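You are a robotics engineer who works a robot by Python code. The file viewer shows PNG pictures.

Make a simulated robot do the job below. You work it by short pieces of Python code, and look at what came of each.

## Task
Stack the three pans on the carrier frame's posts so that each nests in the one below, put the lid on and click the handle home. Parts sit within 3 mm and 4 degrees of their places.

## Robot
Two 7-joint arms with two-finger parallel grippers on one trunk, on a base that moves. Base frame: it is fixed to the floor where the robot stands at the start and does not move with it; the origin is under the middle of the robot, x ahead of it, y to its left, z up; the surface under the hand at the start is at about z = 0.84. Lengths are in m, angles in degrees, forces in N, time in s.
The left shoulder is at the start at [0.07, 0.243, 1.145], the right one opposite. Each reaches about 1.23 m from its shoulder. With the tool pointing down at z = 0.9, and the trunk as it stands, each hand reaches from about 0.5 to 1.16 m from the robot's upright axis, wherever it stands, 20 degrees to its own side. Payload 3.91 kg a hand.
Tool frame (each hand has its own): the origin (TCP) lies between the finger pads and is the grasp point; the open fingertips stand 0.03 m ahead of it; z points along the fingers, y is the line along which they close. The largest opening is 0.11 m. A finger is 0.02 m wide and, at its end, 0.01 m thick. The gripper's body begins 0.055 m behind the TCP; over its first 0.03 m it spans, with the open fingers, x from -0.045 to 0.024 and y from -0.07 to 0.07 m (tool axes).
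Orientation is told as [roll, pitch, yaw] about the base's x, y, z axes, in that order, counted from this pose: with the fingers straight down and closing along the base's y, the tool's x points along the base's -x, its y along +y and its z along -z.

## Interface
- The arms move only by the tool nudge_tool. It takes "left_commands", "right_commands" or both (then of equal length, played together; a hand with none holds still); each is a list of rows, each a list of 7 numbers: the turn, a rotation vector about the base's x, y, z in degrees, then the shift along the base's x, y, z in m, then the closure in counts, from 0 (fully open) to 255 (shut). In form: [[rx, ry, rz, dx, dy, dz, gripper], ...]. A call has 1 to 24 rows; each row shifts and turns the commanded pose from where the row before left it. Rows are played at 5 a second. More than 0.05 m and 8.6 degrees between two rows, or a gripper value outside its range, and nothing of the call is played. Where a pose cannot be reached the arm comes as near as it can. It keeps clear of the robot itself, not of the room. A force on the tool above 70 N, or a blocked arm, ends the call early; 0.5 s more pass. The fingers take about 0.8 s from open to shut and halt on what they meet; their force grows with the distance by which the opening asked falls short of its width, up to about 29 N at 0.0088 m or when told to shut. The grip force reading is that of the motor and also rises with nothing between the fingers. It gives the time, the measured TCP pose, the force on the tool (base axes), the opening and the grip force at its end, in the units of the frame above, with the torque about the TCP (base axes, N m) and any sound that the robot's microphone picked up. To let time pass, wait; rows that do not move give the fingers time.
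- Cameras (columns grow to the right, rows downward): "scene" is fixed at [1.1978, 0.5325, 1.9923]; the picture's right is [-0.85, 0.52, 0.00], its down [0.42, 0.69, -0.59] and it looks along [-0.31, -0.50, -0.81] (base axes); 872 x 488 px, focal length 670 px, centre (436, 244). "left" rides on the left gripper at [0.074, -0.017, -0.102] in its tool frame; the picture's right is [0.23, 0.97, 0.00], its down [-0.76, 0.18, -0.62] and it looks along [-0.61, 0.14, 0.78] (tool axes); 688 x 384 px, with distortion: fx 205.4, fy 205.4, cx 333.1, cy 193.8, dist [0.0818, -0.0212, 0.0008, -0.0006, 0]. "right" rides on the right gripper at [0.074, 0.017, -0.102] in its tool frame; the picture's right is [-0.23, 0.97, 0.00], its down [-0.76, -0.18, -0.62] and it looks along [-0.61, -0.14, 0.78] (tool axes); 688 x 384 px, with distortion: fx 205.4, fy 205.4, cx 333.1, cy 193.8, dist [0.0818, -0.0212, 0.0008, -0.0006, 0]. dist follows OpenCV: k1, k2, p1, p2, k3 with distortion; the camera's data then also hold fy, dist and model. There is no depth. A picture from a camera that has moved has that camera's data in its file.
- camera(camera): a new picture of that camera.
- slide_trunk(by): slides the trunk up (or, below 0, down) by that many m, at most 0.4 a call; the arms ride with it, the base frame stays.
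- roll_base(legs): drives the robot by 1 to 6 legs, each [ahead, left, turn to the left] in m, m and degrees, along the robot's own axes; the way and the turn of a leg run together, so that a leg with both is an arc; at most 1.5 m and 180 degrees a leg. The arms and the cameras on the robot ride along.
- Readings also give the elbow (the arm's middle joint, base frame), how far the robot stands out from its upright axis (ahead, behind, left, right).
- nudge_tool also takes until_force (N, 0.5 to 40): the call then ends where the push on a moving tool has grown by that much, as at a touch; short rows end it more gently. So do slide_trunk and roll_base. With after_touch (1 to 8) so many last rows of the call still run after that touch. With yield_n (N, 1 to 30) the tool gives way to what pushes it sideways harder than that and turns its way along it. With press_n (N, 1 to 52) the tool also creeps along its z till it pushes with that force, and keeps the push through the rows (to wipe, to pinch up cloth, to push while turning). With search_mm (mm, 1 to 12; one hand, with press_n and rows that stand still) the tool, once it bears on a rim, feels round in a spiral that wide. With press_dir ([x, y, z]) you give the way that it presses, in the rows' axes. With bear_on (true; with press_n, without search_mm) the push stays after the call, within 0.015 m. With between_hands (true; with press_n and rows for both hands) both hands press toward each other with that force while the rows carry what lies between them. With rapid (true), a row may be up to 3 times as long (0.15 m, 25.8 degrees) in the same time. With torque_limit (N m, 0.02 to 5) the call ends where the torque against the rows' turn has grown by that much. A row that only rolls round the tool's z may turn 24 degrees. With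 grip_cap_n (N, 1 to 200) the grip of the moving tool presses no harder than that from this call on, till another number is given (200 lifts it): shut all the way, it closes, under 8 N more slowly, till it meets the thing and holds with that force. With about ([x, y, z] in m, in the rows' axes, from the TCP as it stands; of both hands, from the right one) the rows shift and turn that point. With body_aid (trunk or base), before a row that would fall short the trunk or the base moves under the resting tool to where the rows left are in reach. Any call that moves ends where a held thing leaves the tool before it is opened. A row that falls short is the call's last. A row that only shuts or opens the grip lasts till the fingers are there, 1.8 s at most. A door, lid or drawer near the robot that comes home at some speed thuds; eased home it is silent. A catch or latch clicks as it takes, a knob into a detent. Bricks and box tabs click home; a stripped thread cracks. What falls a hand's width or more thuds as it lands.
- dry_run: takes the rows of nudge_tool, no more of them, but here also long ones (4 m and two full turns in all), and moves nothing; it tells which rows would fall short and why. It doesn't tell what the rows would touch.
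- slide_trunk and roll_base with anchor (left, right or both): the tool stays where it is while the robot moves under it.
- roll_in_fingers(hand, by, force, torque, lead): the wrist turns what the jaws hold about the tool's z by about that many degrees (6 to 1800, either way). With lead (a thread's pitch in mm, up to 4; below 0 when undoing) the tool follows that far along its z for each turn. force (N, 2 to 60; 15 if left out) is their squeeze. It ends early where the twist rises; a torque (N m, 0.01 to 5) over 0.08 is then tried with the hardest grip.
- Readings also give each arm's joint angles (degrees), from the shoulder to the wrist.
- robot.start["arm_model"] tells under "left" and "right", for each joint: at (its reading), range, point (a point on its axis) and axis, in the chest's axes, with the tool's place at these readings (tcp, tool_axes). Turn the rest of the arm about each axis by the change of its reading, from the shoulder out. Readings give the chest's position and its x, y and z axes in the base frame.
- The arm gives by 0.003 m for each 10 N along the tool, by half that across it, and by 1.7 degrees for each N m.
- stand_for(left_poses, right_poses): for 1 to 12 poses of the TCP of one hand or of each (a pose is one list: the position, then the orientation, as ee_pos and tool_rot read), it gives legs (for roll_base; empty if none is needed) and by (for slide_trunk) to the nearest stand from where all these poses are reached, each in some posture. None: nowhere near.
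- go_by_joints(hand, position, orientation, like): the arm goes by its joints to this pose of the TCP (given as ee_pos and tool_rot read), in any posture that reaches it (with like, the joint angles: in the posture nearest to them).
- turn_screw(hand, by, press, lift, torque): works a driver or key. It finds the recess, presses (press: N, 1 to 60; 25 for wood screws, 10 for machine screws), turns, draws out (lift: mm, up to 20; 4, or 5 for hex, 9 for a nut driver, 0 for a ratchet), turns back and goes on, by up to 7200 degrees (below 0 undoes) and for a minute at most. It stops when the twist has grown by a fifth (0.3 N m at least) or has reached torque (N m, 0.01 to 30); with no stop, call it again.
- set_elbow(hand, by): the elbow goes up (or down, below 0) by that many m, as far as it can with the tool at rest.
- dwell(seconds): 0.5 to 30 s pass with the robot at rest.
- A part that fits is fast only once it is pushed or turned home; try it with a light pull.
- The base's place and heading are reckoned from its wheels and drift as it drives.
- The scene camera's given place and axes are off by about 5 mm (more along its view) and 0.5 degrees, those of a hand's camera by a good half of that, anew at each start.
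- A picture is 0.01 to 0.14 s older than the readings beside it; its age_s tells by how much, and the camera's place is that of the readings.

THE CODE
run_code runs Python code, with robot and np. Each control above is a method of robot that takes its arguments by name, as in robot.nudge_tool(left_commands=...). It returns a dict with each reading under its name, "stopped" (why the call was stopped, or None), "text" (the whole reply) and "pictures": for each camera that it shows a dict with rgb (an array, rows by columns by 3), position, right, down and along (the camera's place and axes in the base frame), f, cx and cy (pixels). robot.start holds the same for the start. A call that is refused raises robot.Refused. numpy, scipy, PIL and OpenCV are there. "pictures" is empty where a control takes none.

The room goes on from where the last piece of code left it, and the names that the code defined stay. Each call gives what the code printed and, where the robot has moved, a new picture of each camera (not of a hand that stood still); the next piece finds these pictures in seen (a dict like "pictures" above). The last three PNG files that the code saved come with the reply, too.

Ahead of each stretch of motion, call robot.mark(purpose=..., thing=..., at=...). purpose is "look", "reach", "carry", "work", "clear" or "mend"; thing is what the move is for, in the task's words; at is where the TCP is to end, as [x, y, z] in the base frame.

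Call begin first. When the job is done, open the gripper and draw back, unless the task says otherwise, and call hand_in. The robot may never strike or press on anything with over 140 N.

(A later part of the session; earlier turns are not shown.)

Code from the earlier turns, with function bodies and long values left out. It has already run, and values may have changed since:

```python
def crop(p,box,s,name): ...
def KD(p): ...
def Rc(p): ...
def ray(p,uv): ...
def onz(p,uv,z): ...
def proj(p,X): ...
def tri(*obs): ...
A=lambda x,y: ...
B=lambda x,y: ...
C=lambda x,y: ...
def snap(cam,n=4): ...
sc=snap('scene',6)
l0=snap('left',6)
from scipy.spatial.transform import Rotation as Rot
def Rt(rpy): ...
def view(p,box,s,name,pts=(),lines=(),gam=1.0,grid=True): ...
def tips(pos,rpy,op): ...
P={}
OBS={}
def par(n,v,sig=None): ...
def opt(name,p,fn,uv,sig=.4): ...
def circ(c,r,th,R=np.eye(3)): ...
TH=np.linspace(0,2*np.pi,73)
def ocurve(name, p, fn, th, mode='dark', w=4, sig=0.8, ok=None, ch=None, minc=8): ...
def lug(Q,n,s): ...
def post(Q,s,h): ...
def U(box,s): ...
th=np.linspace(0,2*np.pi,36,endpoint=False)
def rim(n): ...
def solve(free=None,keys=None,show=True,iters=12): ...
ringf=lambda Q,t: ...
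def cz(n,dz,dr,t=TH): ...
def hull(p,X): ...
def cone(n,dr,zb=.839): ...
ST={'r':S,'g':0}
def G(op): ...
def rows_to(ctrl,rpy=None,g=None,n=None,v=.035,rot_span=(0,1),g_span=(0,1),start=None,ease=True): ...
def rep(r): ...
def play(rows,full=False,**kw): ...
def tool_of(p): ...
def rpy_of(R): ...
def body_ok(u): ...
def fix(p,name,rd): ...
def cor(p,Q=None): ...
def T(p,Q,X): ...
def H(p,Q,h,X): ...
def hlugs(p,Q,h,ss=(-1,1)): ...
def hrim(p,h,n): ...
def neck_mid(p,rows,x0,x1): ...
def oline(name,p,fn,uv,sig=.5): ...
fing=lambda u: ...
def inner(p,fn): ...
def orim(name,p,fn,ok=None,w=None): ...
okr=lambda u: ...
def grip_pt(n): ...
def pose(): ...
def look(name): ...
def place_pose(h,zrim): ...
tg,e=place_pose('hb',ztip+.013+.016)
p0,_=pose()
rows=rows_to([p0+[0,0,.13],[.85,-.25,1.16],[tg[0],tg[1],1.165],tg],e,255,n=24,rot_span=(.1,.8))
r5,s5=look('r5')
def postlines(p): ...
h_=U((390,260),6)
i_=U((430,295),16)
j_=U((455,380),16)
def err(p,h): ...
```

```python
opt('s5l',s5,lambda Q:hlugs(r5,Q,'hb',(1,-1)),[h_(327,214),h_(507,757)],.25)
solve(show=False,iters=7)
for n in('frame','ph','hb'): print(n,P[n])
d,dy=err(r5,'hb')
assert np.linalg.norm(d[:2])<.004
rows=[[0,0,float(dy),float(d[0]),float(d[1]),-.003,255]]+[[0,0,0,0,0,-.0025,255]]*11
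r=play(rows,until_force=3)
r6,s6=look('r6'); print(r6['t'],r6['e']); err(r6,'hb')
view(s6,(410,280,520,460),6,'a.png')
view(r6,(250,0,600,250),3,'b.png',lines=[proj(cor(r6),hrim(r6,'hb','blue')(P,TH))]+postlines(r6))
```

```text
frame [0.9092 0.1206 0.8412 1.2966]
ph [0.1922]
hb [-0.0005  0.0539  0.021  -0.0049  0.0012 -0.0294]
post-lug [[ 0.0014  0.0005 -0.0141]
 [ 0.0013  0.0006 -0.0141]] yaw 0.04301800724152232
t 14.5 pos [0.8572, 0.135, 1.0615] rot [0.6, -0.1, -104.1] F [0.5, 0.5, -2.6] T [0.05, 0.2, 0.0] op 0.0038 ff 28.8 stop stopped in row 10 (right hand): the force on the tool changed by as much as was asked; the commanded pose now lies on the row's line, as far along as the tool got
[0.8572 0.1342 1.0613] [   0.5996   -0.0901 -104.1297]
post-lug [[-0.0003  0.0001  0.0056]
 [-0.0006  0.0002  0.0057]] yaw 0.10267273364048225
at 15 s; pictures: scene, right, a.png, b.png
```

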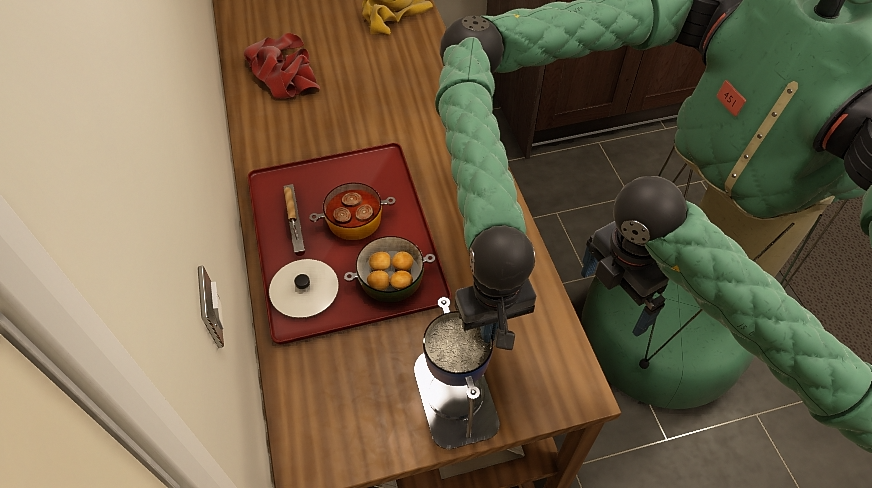

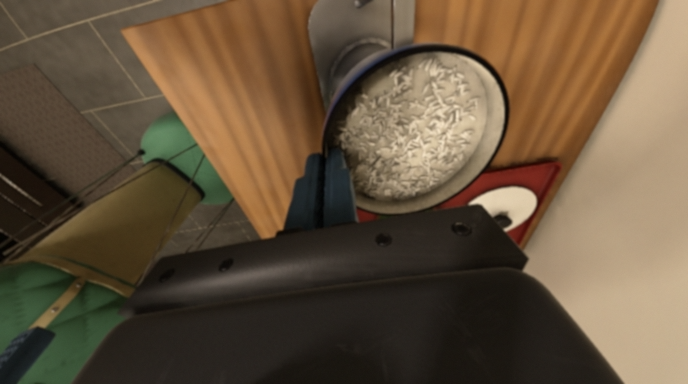

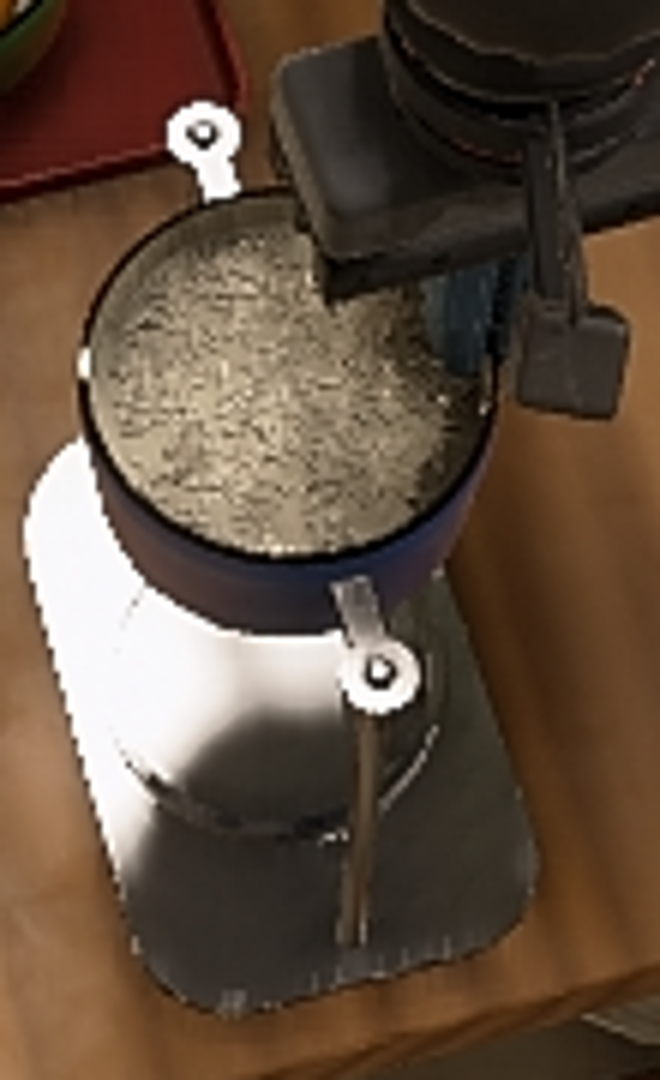

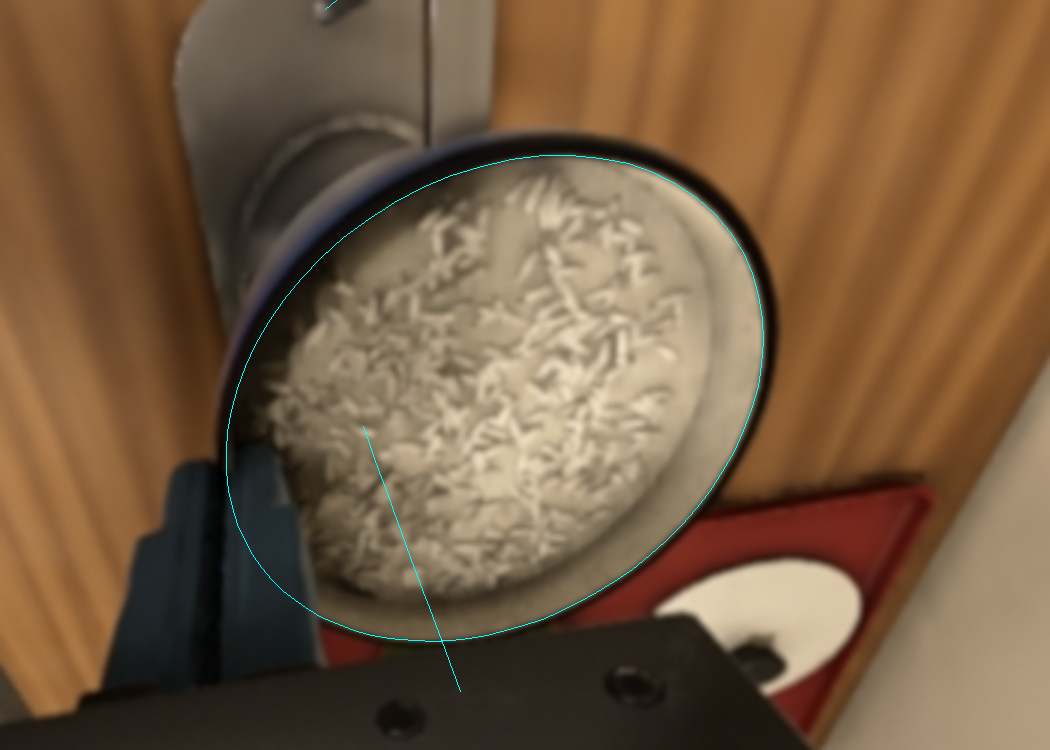

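```python
rows=[[0,0,0,-.0003,0,-.004,255],[0,0,0,0,0,-.004,255]]+[[0,0,0,0,0,-.0125,255]]*10+[[0,0,0,0,0,-.002,255]]*7
r=play(rows,until_force=6)
r7,s7=look('r7'); print(r7['t'],r7['e']); err(r7,'hb'); l7=snap('left')
view(s7,(410,280,520,460),6,'a.png')
view(r7,(250,0,600,250),3,'b.png',lines=[proj(cor(r7),hrim(r7,'hb','blue')(P,TH))])
view(l7,(200,110,360,240),7,'c.png')
```

```text
t 21.7 pos [0.8558, 0.1336, 0.9218] rot [0.5, -0.1, -104.1] F [-0.1, 0.1, -0.9] T [0.08, 0.15, -0.05] op 0.0038 ff 29.5 stop stopped in row 18 (right hand): the force on the tool changed by as much as was asked; the commanded pose now lies on the row's line, as far along as the tool got
[0.8561 0.1335 0.9213] [   0.5152   -0.0897 -104.1481]
post-lug [[0.001  0.0008 0.1457]
 [0.0006 0.0009 0.1457]] yaw 0.12115434367121117
at 22 s; pictures: scene, right, a.png, b.png, c.png
```

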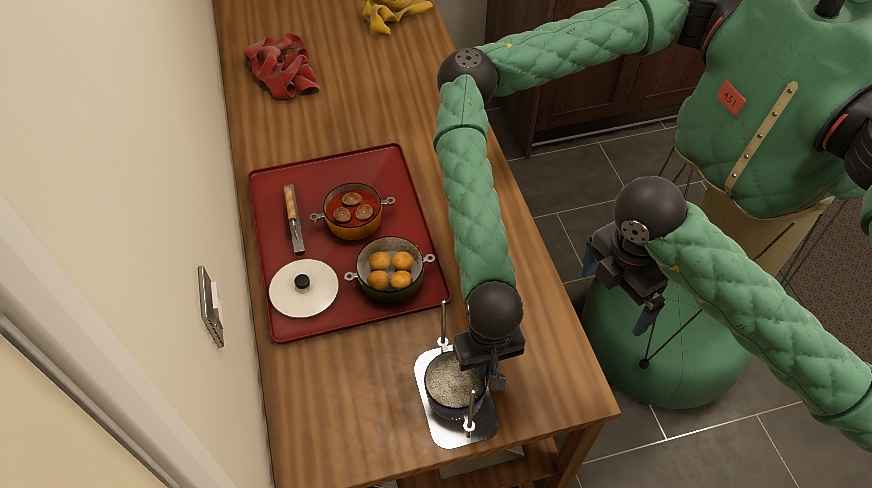

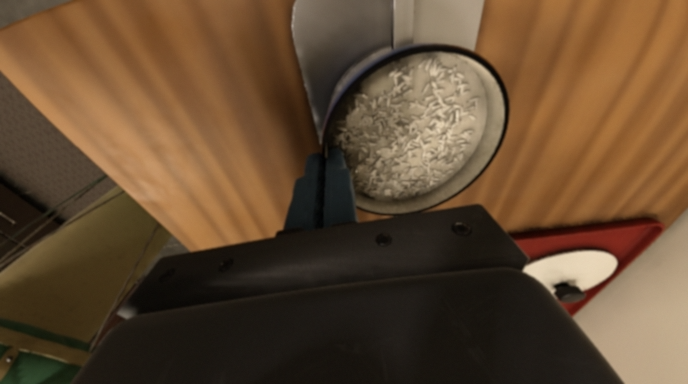

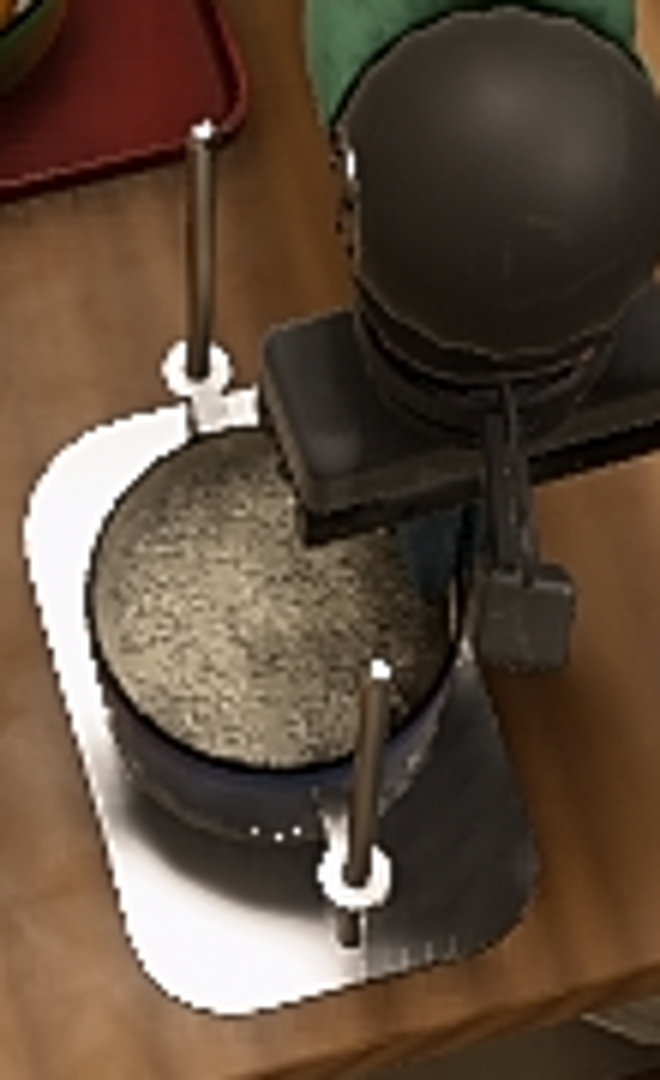

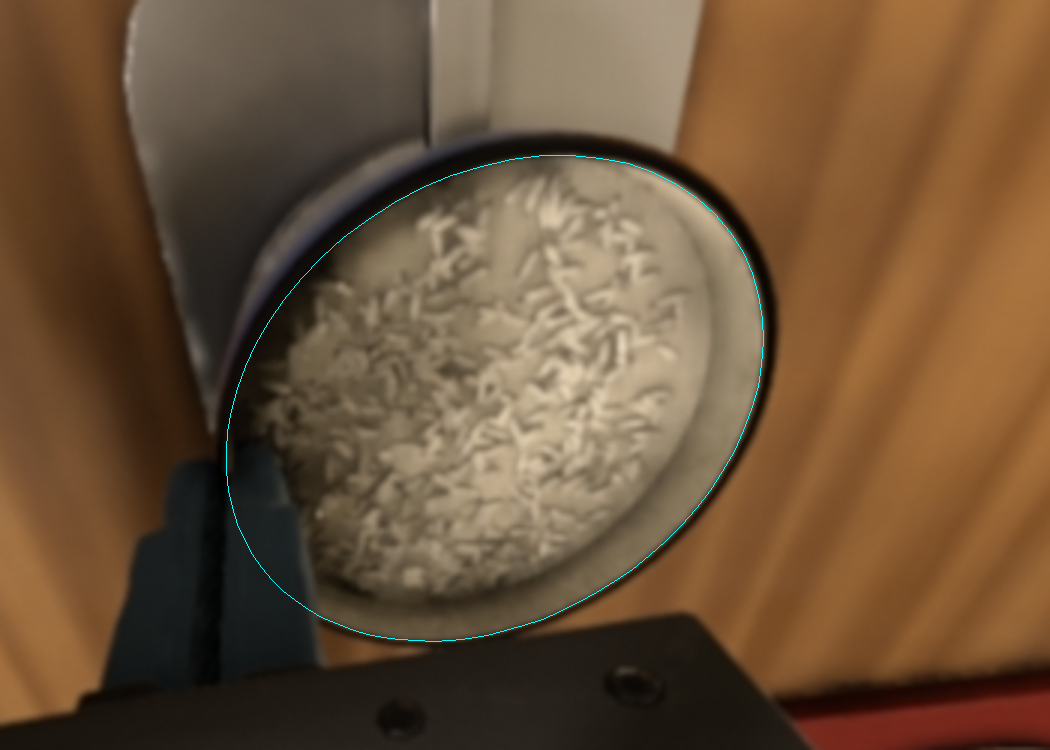

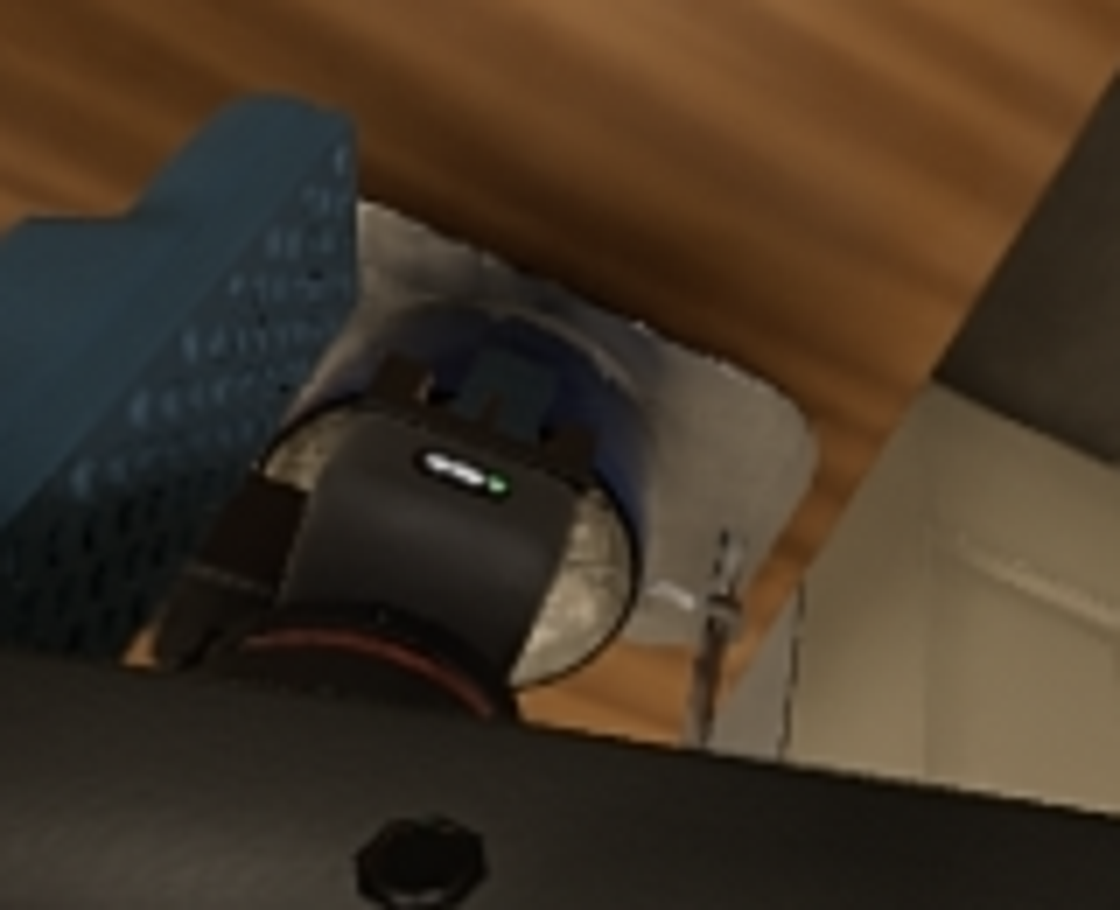

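```python
p0,e0=pose()
robot.mark(purpose='clear',thing='blue pan',at=[float(p0[0]),float(p0[1]),.96])
r=play([[0,0,0,0,0,0,G(.016)]])
gp,yaw=grip_pt('yel'); print(gp,yaw)
p0,e0=pose()
rows=rows_to([p0+[0,0,.13],[.83,.06,1.11],[gp[0],gp[1],1.07],gp+[0,0,.045]],[0,0,yaw],G(.016),n=24,rot_span=(.25,.9))
X=p0+np.cumsum(np.array(rows)[:,3:6],0); print(X[:11])
assert all(x[2]>1.065 for x in X if -.03<x[1]<.095)
robot.mark(purpose='reach',thing='yellow pan',at=list(gp+[0,0,.021]))
r=play(rows)
r8,s8=look('r8'); l8=snap('left'); print(r8['t'],r8['e'])
view(r8,(200,0,688,250),2.5,'a.png',lines=[proj(cor(r8),rim(n)(P,TH)) for n in('green','yel')],pts=proj(cor(r8),[lug(P,n,s) for n in('green','yel') for s in(1,-1,-.8)]))
par('B',[*P['frame'][:2],.9005])
Bf=lambda Q,t:circ(Q['B'],Q['blue'][3],t)
view(s8,(410,280,520,460),6,'b.png',lines=[proj(cor(s8),Bf(P,TH))]+postlines(s8))
view(l8,(200,110,360,240),7,'c.png',lines=[proj(cor(l8),Bf(P,TH))])
```

```text
t 22.2 pos [0.8563, 0.1335, 0.9216] rot [0.5, -0.1, -104.1] F [0.0, 0.6, 1.5] T [0.02, -0.03, 0.0] op 0.0154 ff 0.0 stop None
[ 0.8687 -0.39    0.895 ] -15.174433097947603
[[ 0.8572  0.1331  0.9254]
 [ 0.8572  0.133   0.9356]
 [ 0.857   0.1326  0.9525]
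 [ 0.8565  0.1312  0.9763]
 [ 0.8552  0.1278  1.0066]
 [ 0.8522  0.1196  1.0429]
 [ 0.845   0.1003  1.0776]
 [ 0.8387  0.0639  1.0929]
 [ 0.8381  0.0234  1.0973]
 [ 0.8392 -0.0173  1.0981]
 [ 0.8413 -0.058   1.0972]]
t 28.0 pos [0.8682, -0.3891, 0.9401] rot [0.1, 0.0, -15.3] F [-0.7, -1.1, -0.1] T [0.03, 0.03, 0.01] op 0.0155 ff 0.1 stop None
[ 0.8685 -0.3898  0.9397] [  0.0784  -0.0393 -15.3547]
at 28 s; pictures: scene, right, a.png, b.png, c.png
```

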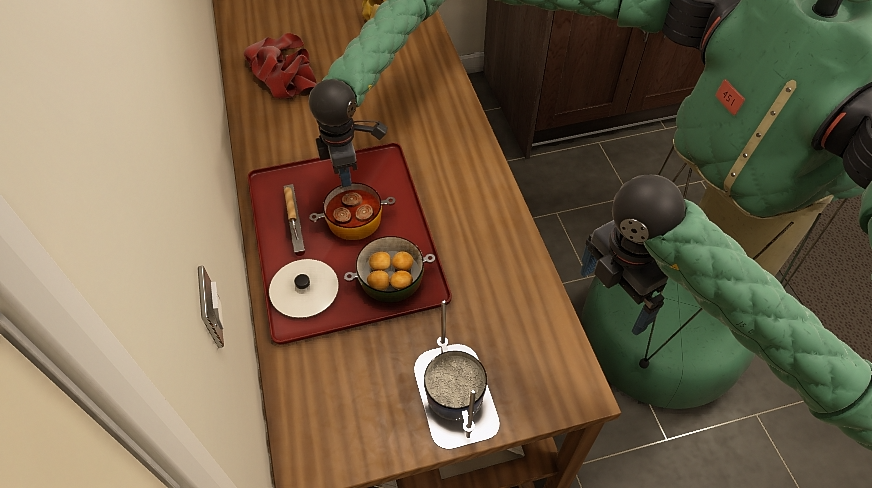

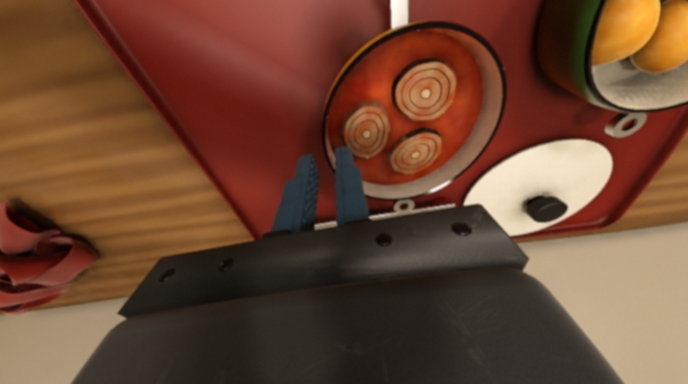

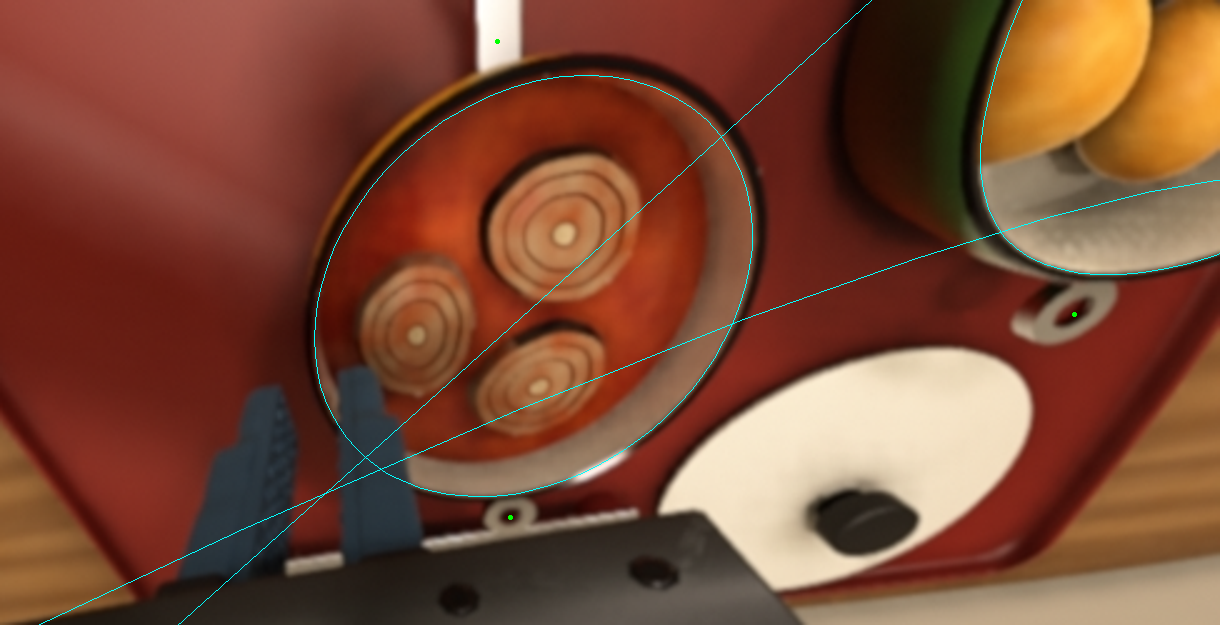

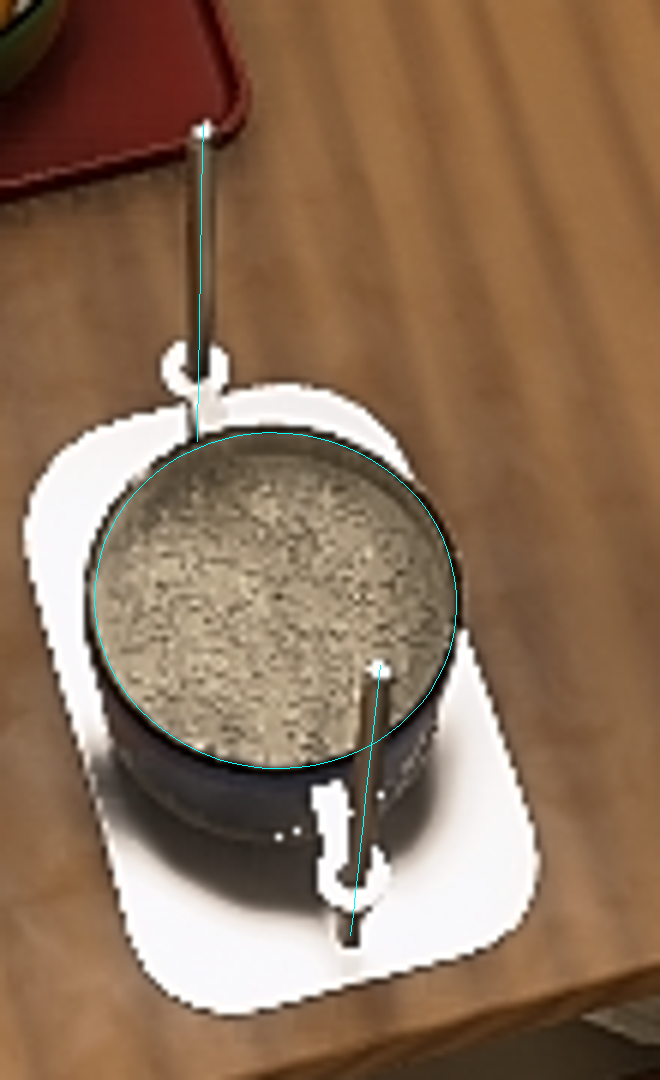

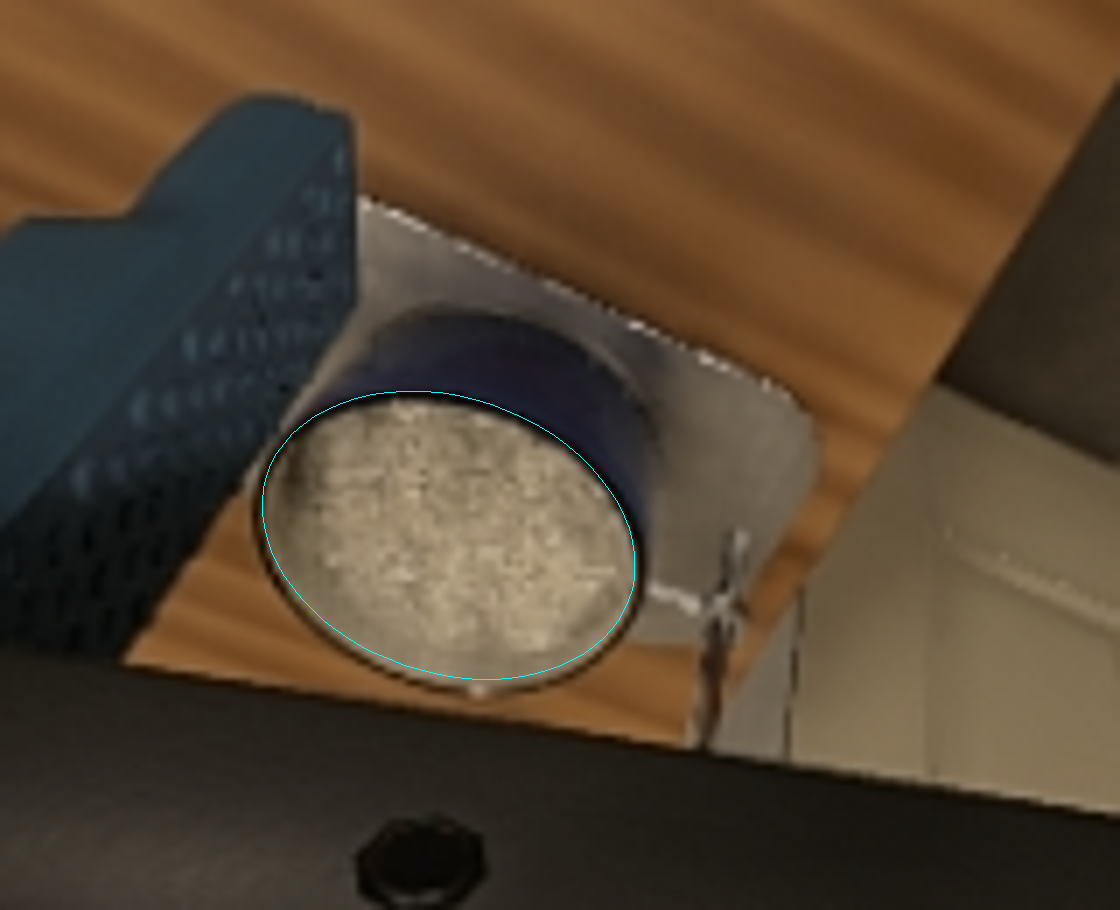

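```python
k_=U((200,0),2.5)
opt('r8y',r8,lambda Q:[Q['y0'],Q['y1'],Q['y2']],[k_(416,336),k_(564,234),k_(539,387)],.5)
opt('r8l',r8,lambda Q:[lug(Q,'yel',1),lug(Q,'green',1)],[k_(510,517),k_(1070,313)],.7)
oline('r8n',r8,lambda Q:[lug(Q,'yel',-.7),lug(Q,'yel',-.9)],neck_mid(r8,[4,18],380,420))
orim('rim r8y',r8,rim('yel'),ok=lambda u:not(330<u[0]<372 and u[1]>142))
ocurve('lid r8',r8,rim('lid'),th,mode='edge',ch=[0,1,0],w=4,ok=lambda u:u[1]<200 or u[0]>520)
solve(show=False,iters=7)
for n in('yel','green','n_r8','right','frame'): print(n,P[n])
gp,yaw=grip_pt('yel'); st=(r8['t']+P['n_r8'],r8['e']); print(gp,yaw,st)
d=gp+[0,0,.0205]-st[0]
rows=[[0,0,float(yaw-st[1][2]),float(d[0]),float(d[1]),float(d[2]+.018),G(.016)]]+[[0,0,0,0,0,dz,G(.016)] for dz in(-.005,-.005,-.004,-.002,-.002)]
r=play(rows,until_force=5)
if r['right_ee_pos'][2]<gp[2]+.023:
    r=play([[0,0,0,0,0,0,255]])
    robot.mark(purpose='carry',thing='yellow pan',at=[.851,.136,.966])
    r=play([[0,0,0,0,0,dz,255] for dz in(.002,.006,.009,.009,.004)])
r9,s9=look('r9'); print(r9['t'],r9['e'])
view(r9,(250,0,600,250),3,'a.png'); view(s9,(300,150,410,260),9,'b.png')
```

```text
yel [ 0.8843 -0.3322  0.8952  0.0589 -0.2664]
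green [ 0.8877 -0.1618  0.8912  0.0652 -0.2781]
n_r8 [ 0.0004  0.0001 -0.0002]
right [ 0.0051 -0.0005  0.0018 -0.0036  0.0023 -0.0066]
frame [0.9093 0.1206 0.8412 1.2964]
[ 0.8685 -0.3901  0.8952] -15.261121489389888 (array([ 0.8689, -0.3897,  0.9395]), array([  0.0784,  -0.0393, -15.3547]))
t 29.7 pos [0.867, -0.3888, 0.9171] rot [0.1, 0.0, -15.3] F [0.2, 0.5, 0.9] T [0.02, 0.02, 0.0] op 0.0155 ff 0.0 stop None
t 30.2 pos [0.8682, -0.3888, 0.9167] rot [0.1, 0.1, -15.2] F [0.1, 0.9, 0.6] T [-0.02, 0.02, 0.01] op 0.0037 ff 28.7 stop None
t 31.5 pos [0.8657, -0.388, 0.9473] rot [-0.3, 0.0, -15.4] F [0.1, 0.4, -4.2] T [-0.24, 0.08, 0.04] op 0.0037 ff 29.2 stop None
[ 0.866  -0.3889  0.9462] [ -0.3301   0.0341 -15.4359]
at 32 s; pictures: scene, right, a.png, b.png
```

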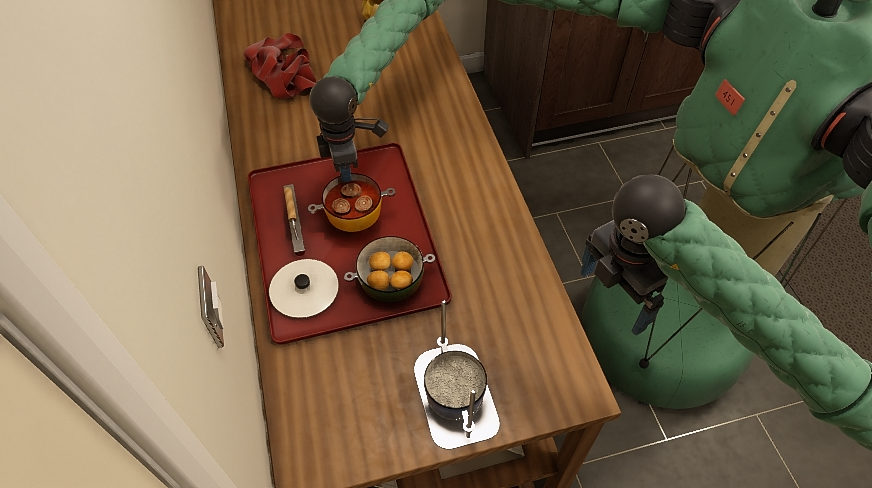

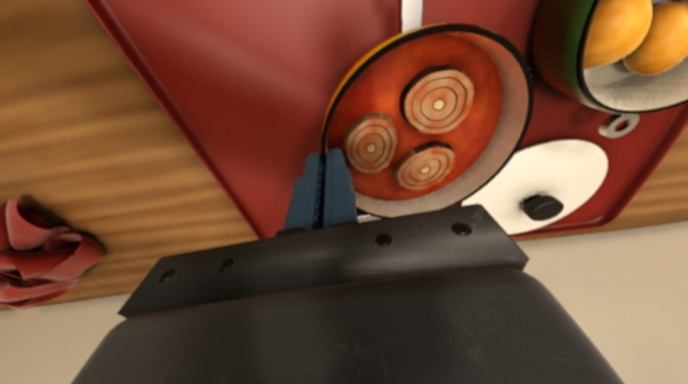

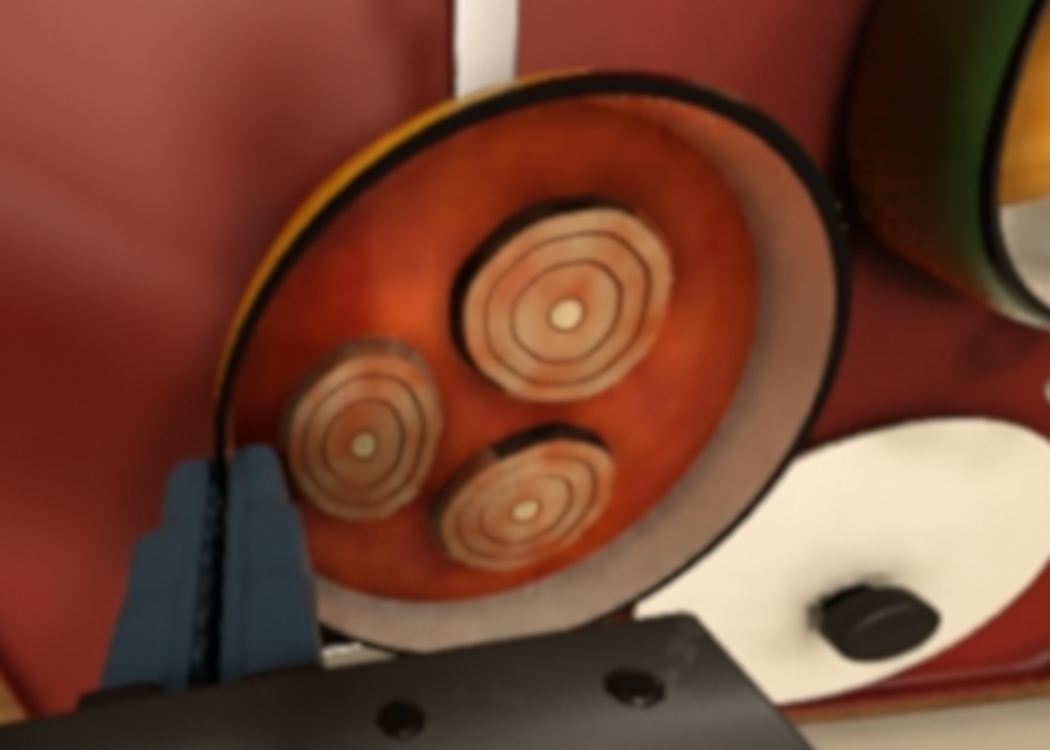

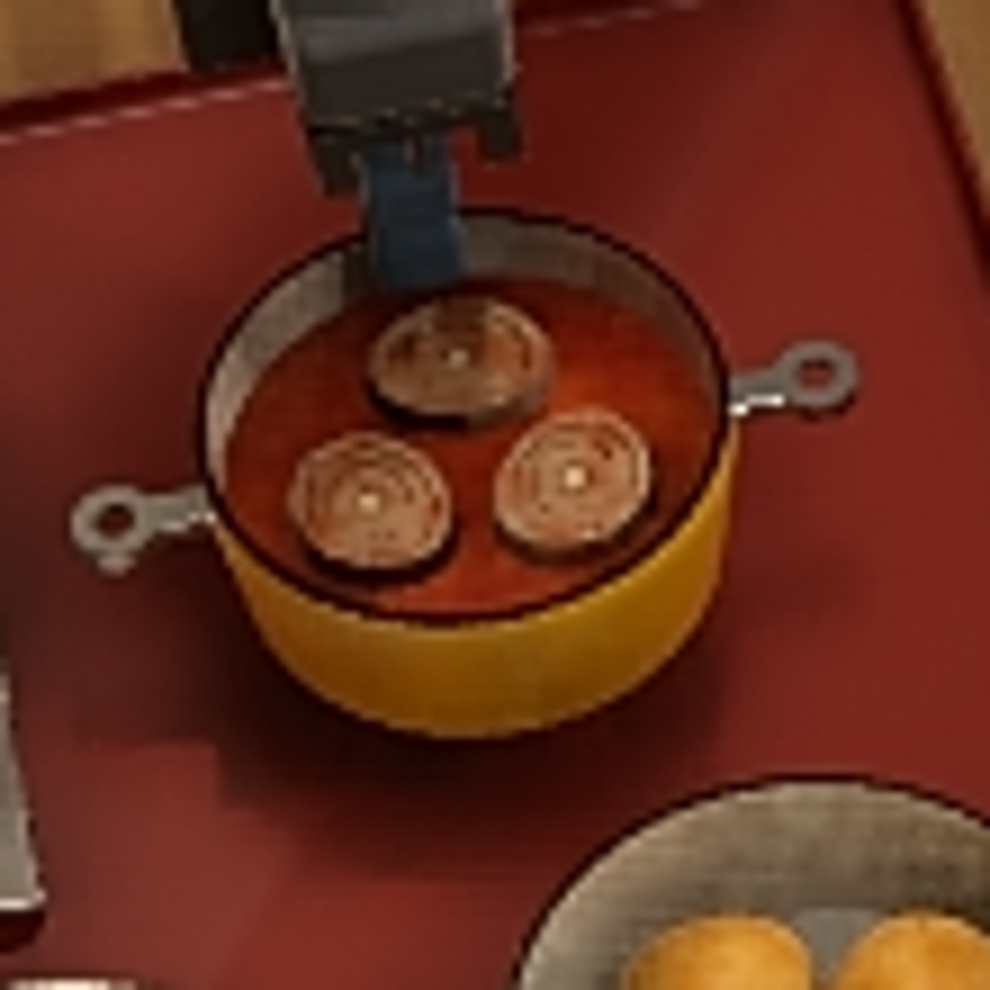

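```python
par('hy',[0,.06,.0215,0,0,0],[.01,.01,.01,.05,.02,.1])
g_=U((300,150),9); m_=U((250,0),3)
opt('s9l',s9,lambda Q:hlugs(r9,Q,'hy'),[g_(817,373),g_(114,521)],.25)
oline('r9n',r9,lambda Q:hlugs(r9,Q,'hy',(-.7,-.9)),neck_mid(r9,[4,20],390,435))
def yloc(Q):
    a=Q['yel']; return (np.array([Q['y0'],Q['y1'],Q['y2']])-a[:3])@Rot.from_euler('z',a[4]).as_matrix()
opt('r9y',r9,lambda Q:H(r9,Q,'hy',yloc(Q)),[m_(364,445),m_(566,314),m_(526,511)],.5)
ST['r']=robot.dwell(seconds=1.5); rep(ST['r']); r9b=snap('right')
def blobs(p,uvs,w=7):
    o=[]
    for u,v in uvs:
        u,v=int(round(u)),int(round(v)); g=p['rgb'][v-w:v+w+1,u-w:u+w+1,1].astype(float); g=np.clip(g-(g.max()+np.median(g))/2,0,None)
        yy,xx=np.mgrid[-w:w+1,-w:w+1]; o.append((u+(g*xx).sum()/g.sum(),v+(g*yy).sum()/g.sum()))
    return np.array(o)
uv9=[m_(364,445),m_(566,314),m_(526,511)]
print(blobs(r9,uv9),blobs(r9b,uv9))
K9=['s9l','r9n','r9y']
solve(['hy','n_r9'],K9,show=False)
orim('rim r9',r9,hrim(r9,'hy','yel'),ok=okr); orim('rim s9',s9,hrim(r9,'hy','yel'),ok=lambda u:not(337<u[0]<353 and u[1]<185))
solve(['hy','n_r9'],K9+['rim r9','rim s9'])
```

```text
t 33.0 pos [0.8657, -0.3881, 0.947] rot [-0.3, 0.0, -15.4] F [-0.2, -0.4, -3.3] T [-0.22, 0.05, -0.01] op 0.0037 ff 28.7 stop None
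[[370.9905 148.0679]
 [438.5807 104.578 ]
 [424.8486 169.7917]] [[370.9401 148.0496]
 [438.5582 104.57  ]
 [424.8173 169.7806]]
hy [-0.0008  0.0597  0.022  -0.0086  0.0021 -0.0022] +- [0.0001 0.0001 0.0003 0.0045 0.004  0.003 ]
n_r9 [-0.     -0.0002  0.0002] +- [0.0003 0.0004 0.0004]
{'s9l': 0.5, 'r9n': 0.1, 'r9y': 0.4, 'rim r9': 0.2, 'rim s9': 0.2}
at 33 s; pictures: scene
```

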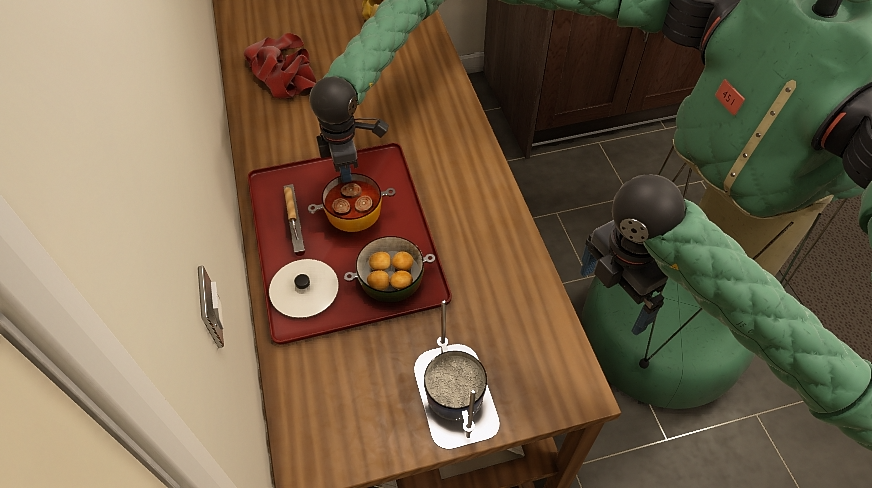

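```python
ztip=P['frame'][2]+P['ph'][0]
tg,e=place_pose('hy',ztip+.013+.014); print(tg,e)
p0,_=pose()
rows=rows_to([p0+[0,0,.13],[.855,-.19,1.16],[tg[0],tg[1],1.165],tg],e,255,n=24,rot_span=(.1,.8))
X=p0+np.cumsum(np.array(rows)[:,3:6],0); print(X[14:])
r=play(rows)
r10,s10=look('r10'); print(r10['t'],r10['e']); print(blobs(r10,uv9)); d,dy=err(r10,'hy')
view(s10,(390,260,560,460),6,'a.png',pts=list(proj(cor(s10),hlugs(r10,P,'hy'))),lines=[proj(cor(s10),hrim(r10,'hy','yel')(P,TH))])
view(r10,(250,0,600,250),3,'b.png',lines=[proj(cor(r10),hrim(r10,'hy','yel')(P,TH))]+postlines(r10))
```

```text
[0.8518 0.1375 1.082 ] [   0.4928   -0.1233 -105.6002]
[[ 0.8537 -0.0507  1.1619]
 [ 0.8533 -0.0127  1.1626]
 [ 0.8529  0.0253  1.1608]
 [ 0.8526  0.0629  1.1551]
 [ 0.8522  0.0959  1.144 ]
 [ 0.852   0.1193  1.1279]
 [ 0.8519  0.1319  1.1098]
 [ 0.8519  0.1365  1.0946]
 [ 0.8518  0.1375  1.0852]
 [ 0.8518  0.1375  1.082 ]]
t 38.9 pos [0.8529, 0.1363, 1.0821] rot [0.7, -0.2, -105.6] F [0.2, -0.5, -2.7] T [0.03, 0.25, 0.02] op 0.0036 ff 28.9 stop None
[0.853  0.1358 1.0817] [   0.6853   -0.2454 -105.5786]
[[371.8581 148.0281]
 [438.9951 103.9804]
 [425.0708 169.5864]]
post-lug [[-0.0013  0.0018 -0.0138]
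 [-0.0012  0.0018 -0.0134]] yaw -0.02202561067241801
at 39 s; pictures: scene, right, a.png, b.png
```

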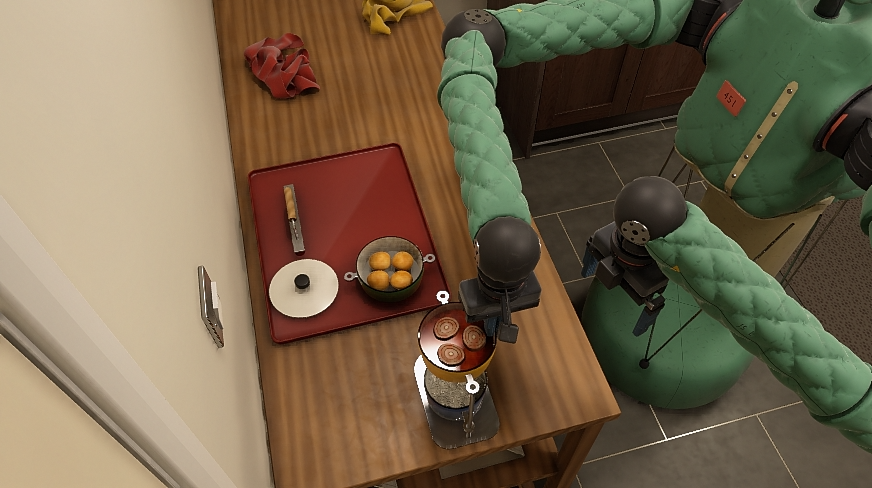

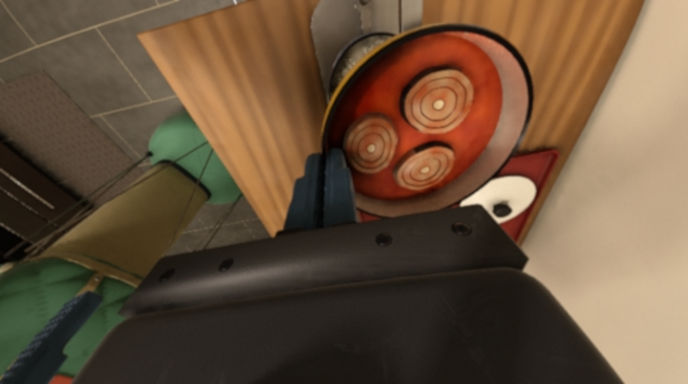

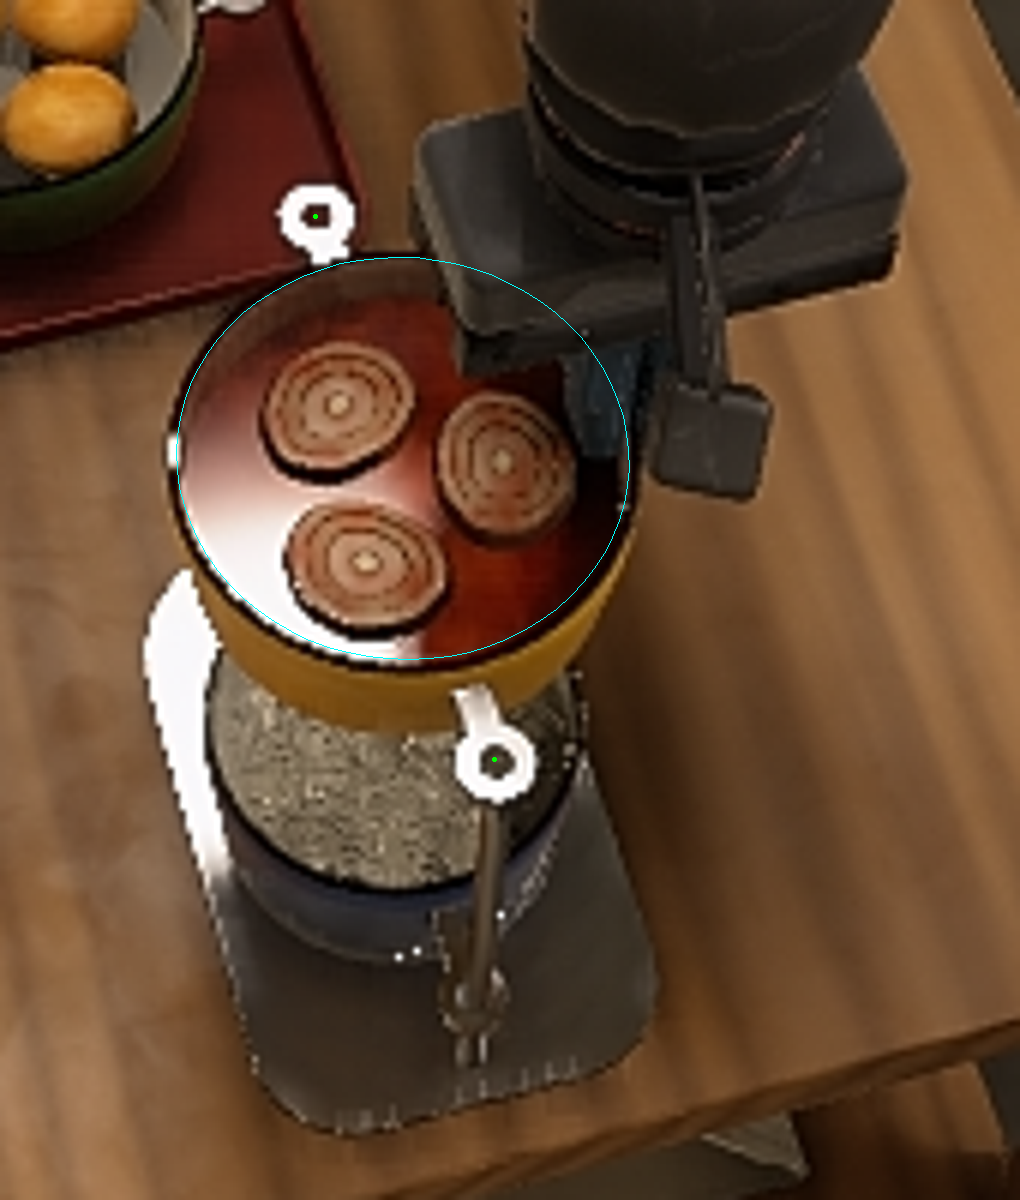

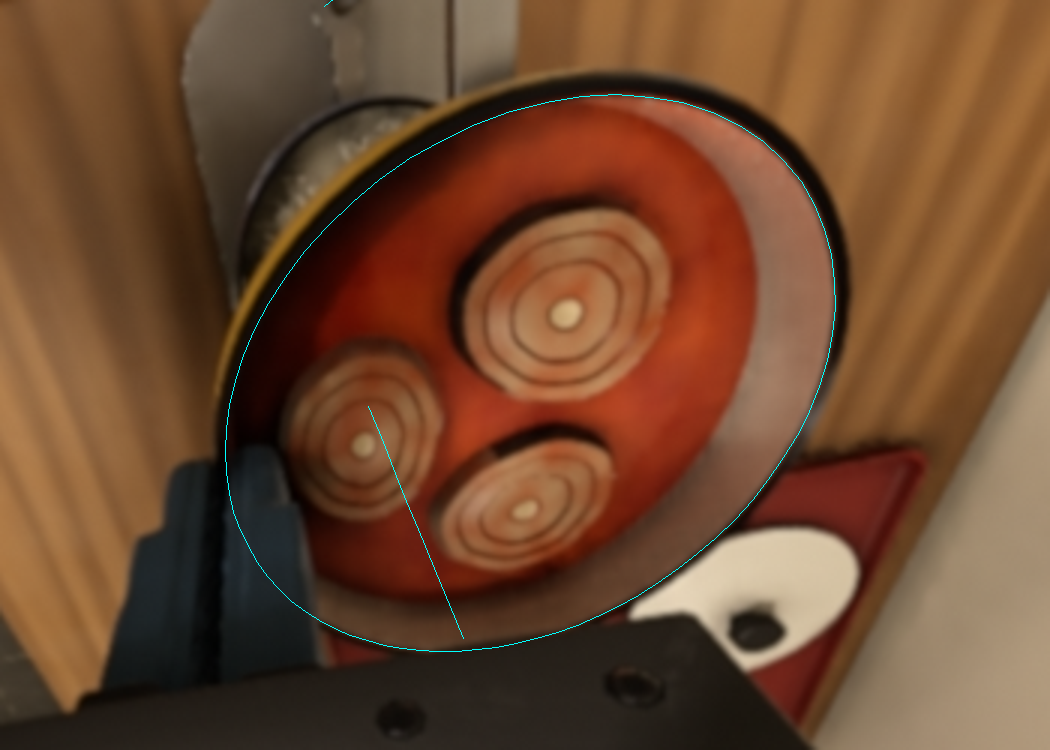

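```python
opt('s10l',s10,lambda Q:hlugs(r10,Q,'hy',(1,-1)),[h_(316,216),h_(496,762)],.25)
solve(['n_r10'],['s10l'])
d,dy=err(r10,'hy')
rows=[[0,0,float(dy),float(d[0]),float(d[1]),-.003,255]]+[[0,0,0,0,0,-.003,255]]*9
r=play(rows,until_force=4.5)
r11,s11=look('r11'); print(r11['t'],r11['e']); d,dy=err(r11,'hy')
view(s11,(410,280,520,460),6,'a.png')
view(r11,(250,0,600,250),3,'b.png',lines=[proj(cor(r11),hrim(r11,'hy','yel')(P,TH))])
```

```text
n_r10 [ 0.      0.0002 -0.    ] +- [0.0003 0.0003 0.0005]
{'s10l': 0.6}
post-lug [[-0.0013  0.0016 -0.0138]
 [-0.0012  0.0015 -0.0134]] yaw -0.02202561067241801
t 41.3 pos [0.8512, 0.1391, 1.0515] rot [0.7, -0.5, -105.6] F [-0.7, -1.6, -3.0] T [0.0, 0.2, -0.03] op 0.0038 ff 28.6 stop None
[0.8519 0.1384 1.0516] [   0.6782   -0.4694 -105.6191]
post-lug [[-0.0001 -0.0006  0.016 ]
 [-0.0001 -0.0006  0.017 ]] yaw 0.018485371062300464
at 41 s; pictures: scene, right, a.png, b.png
```

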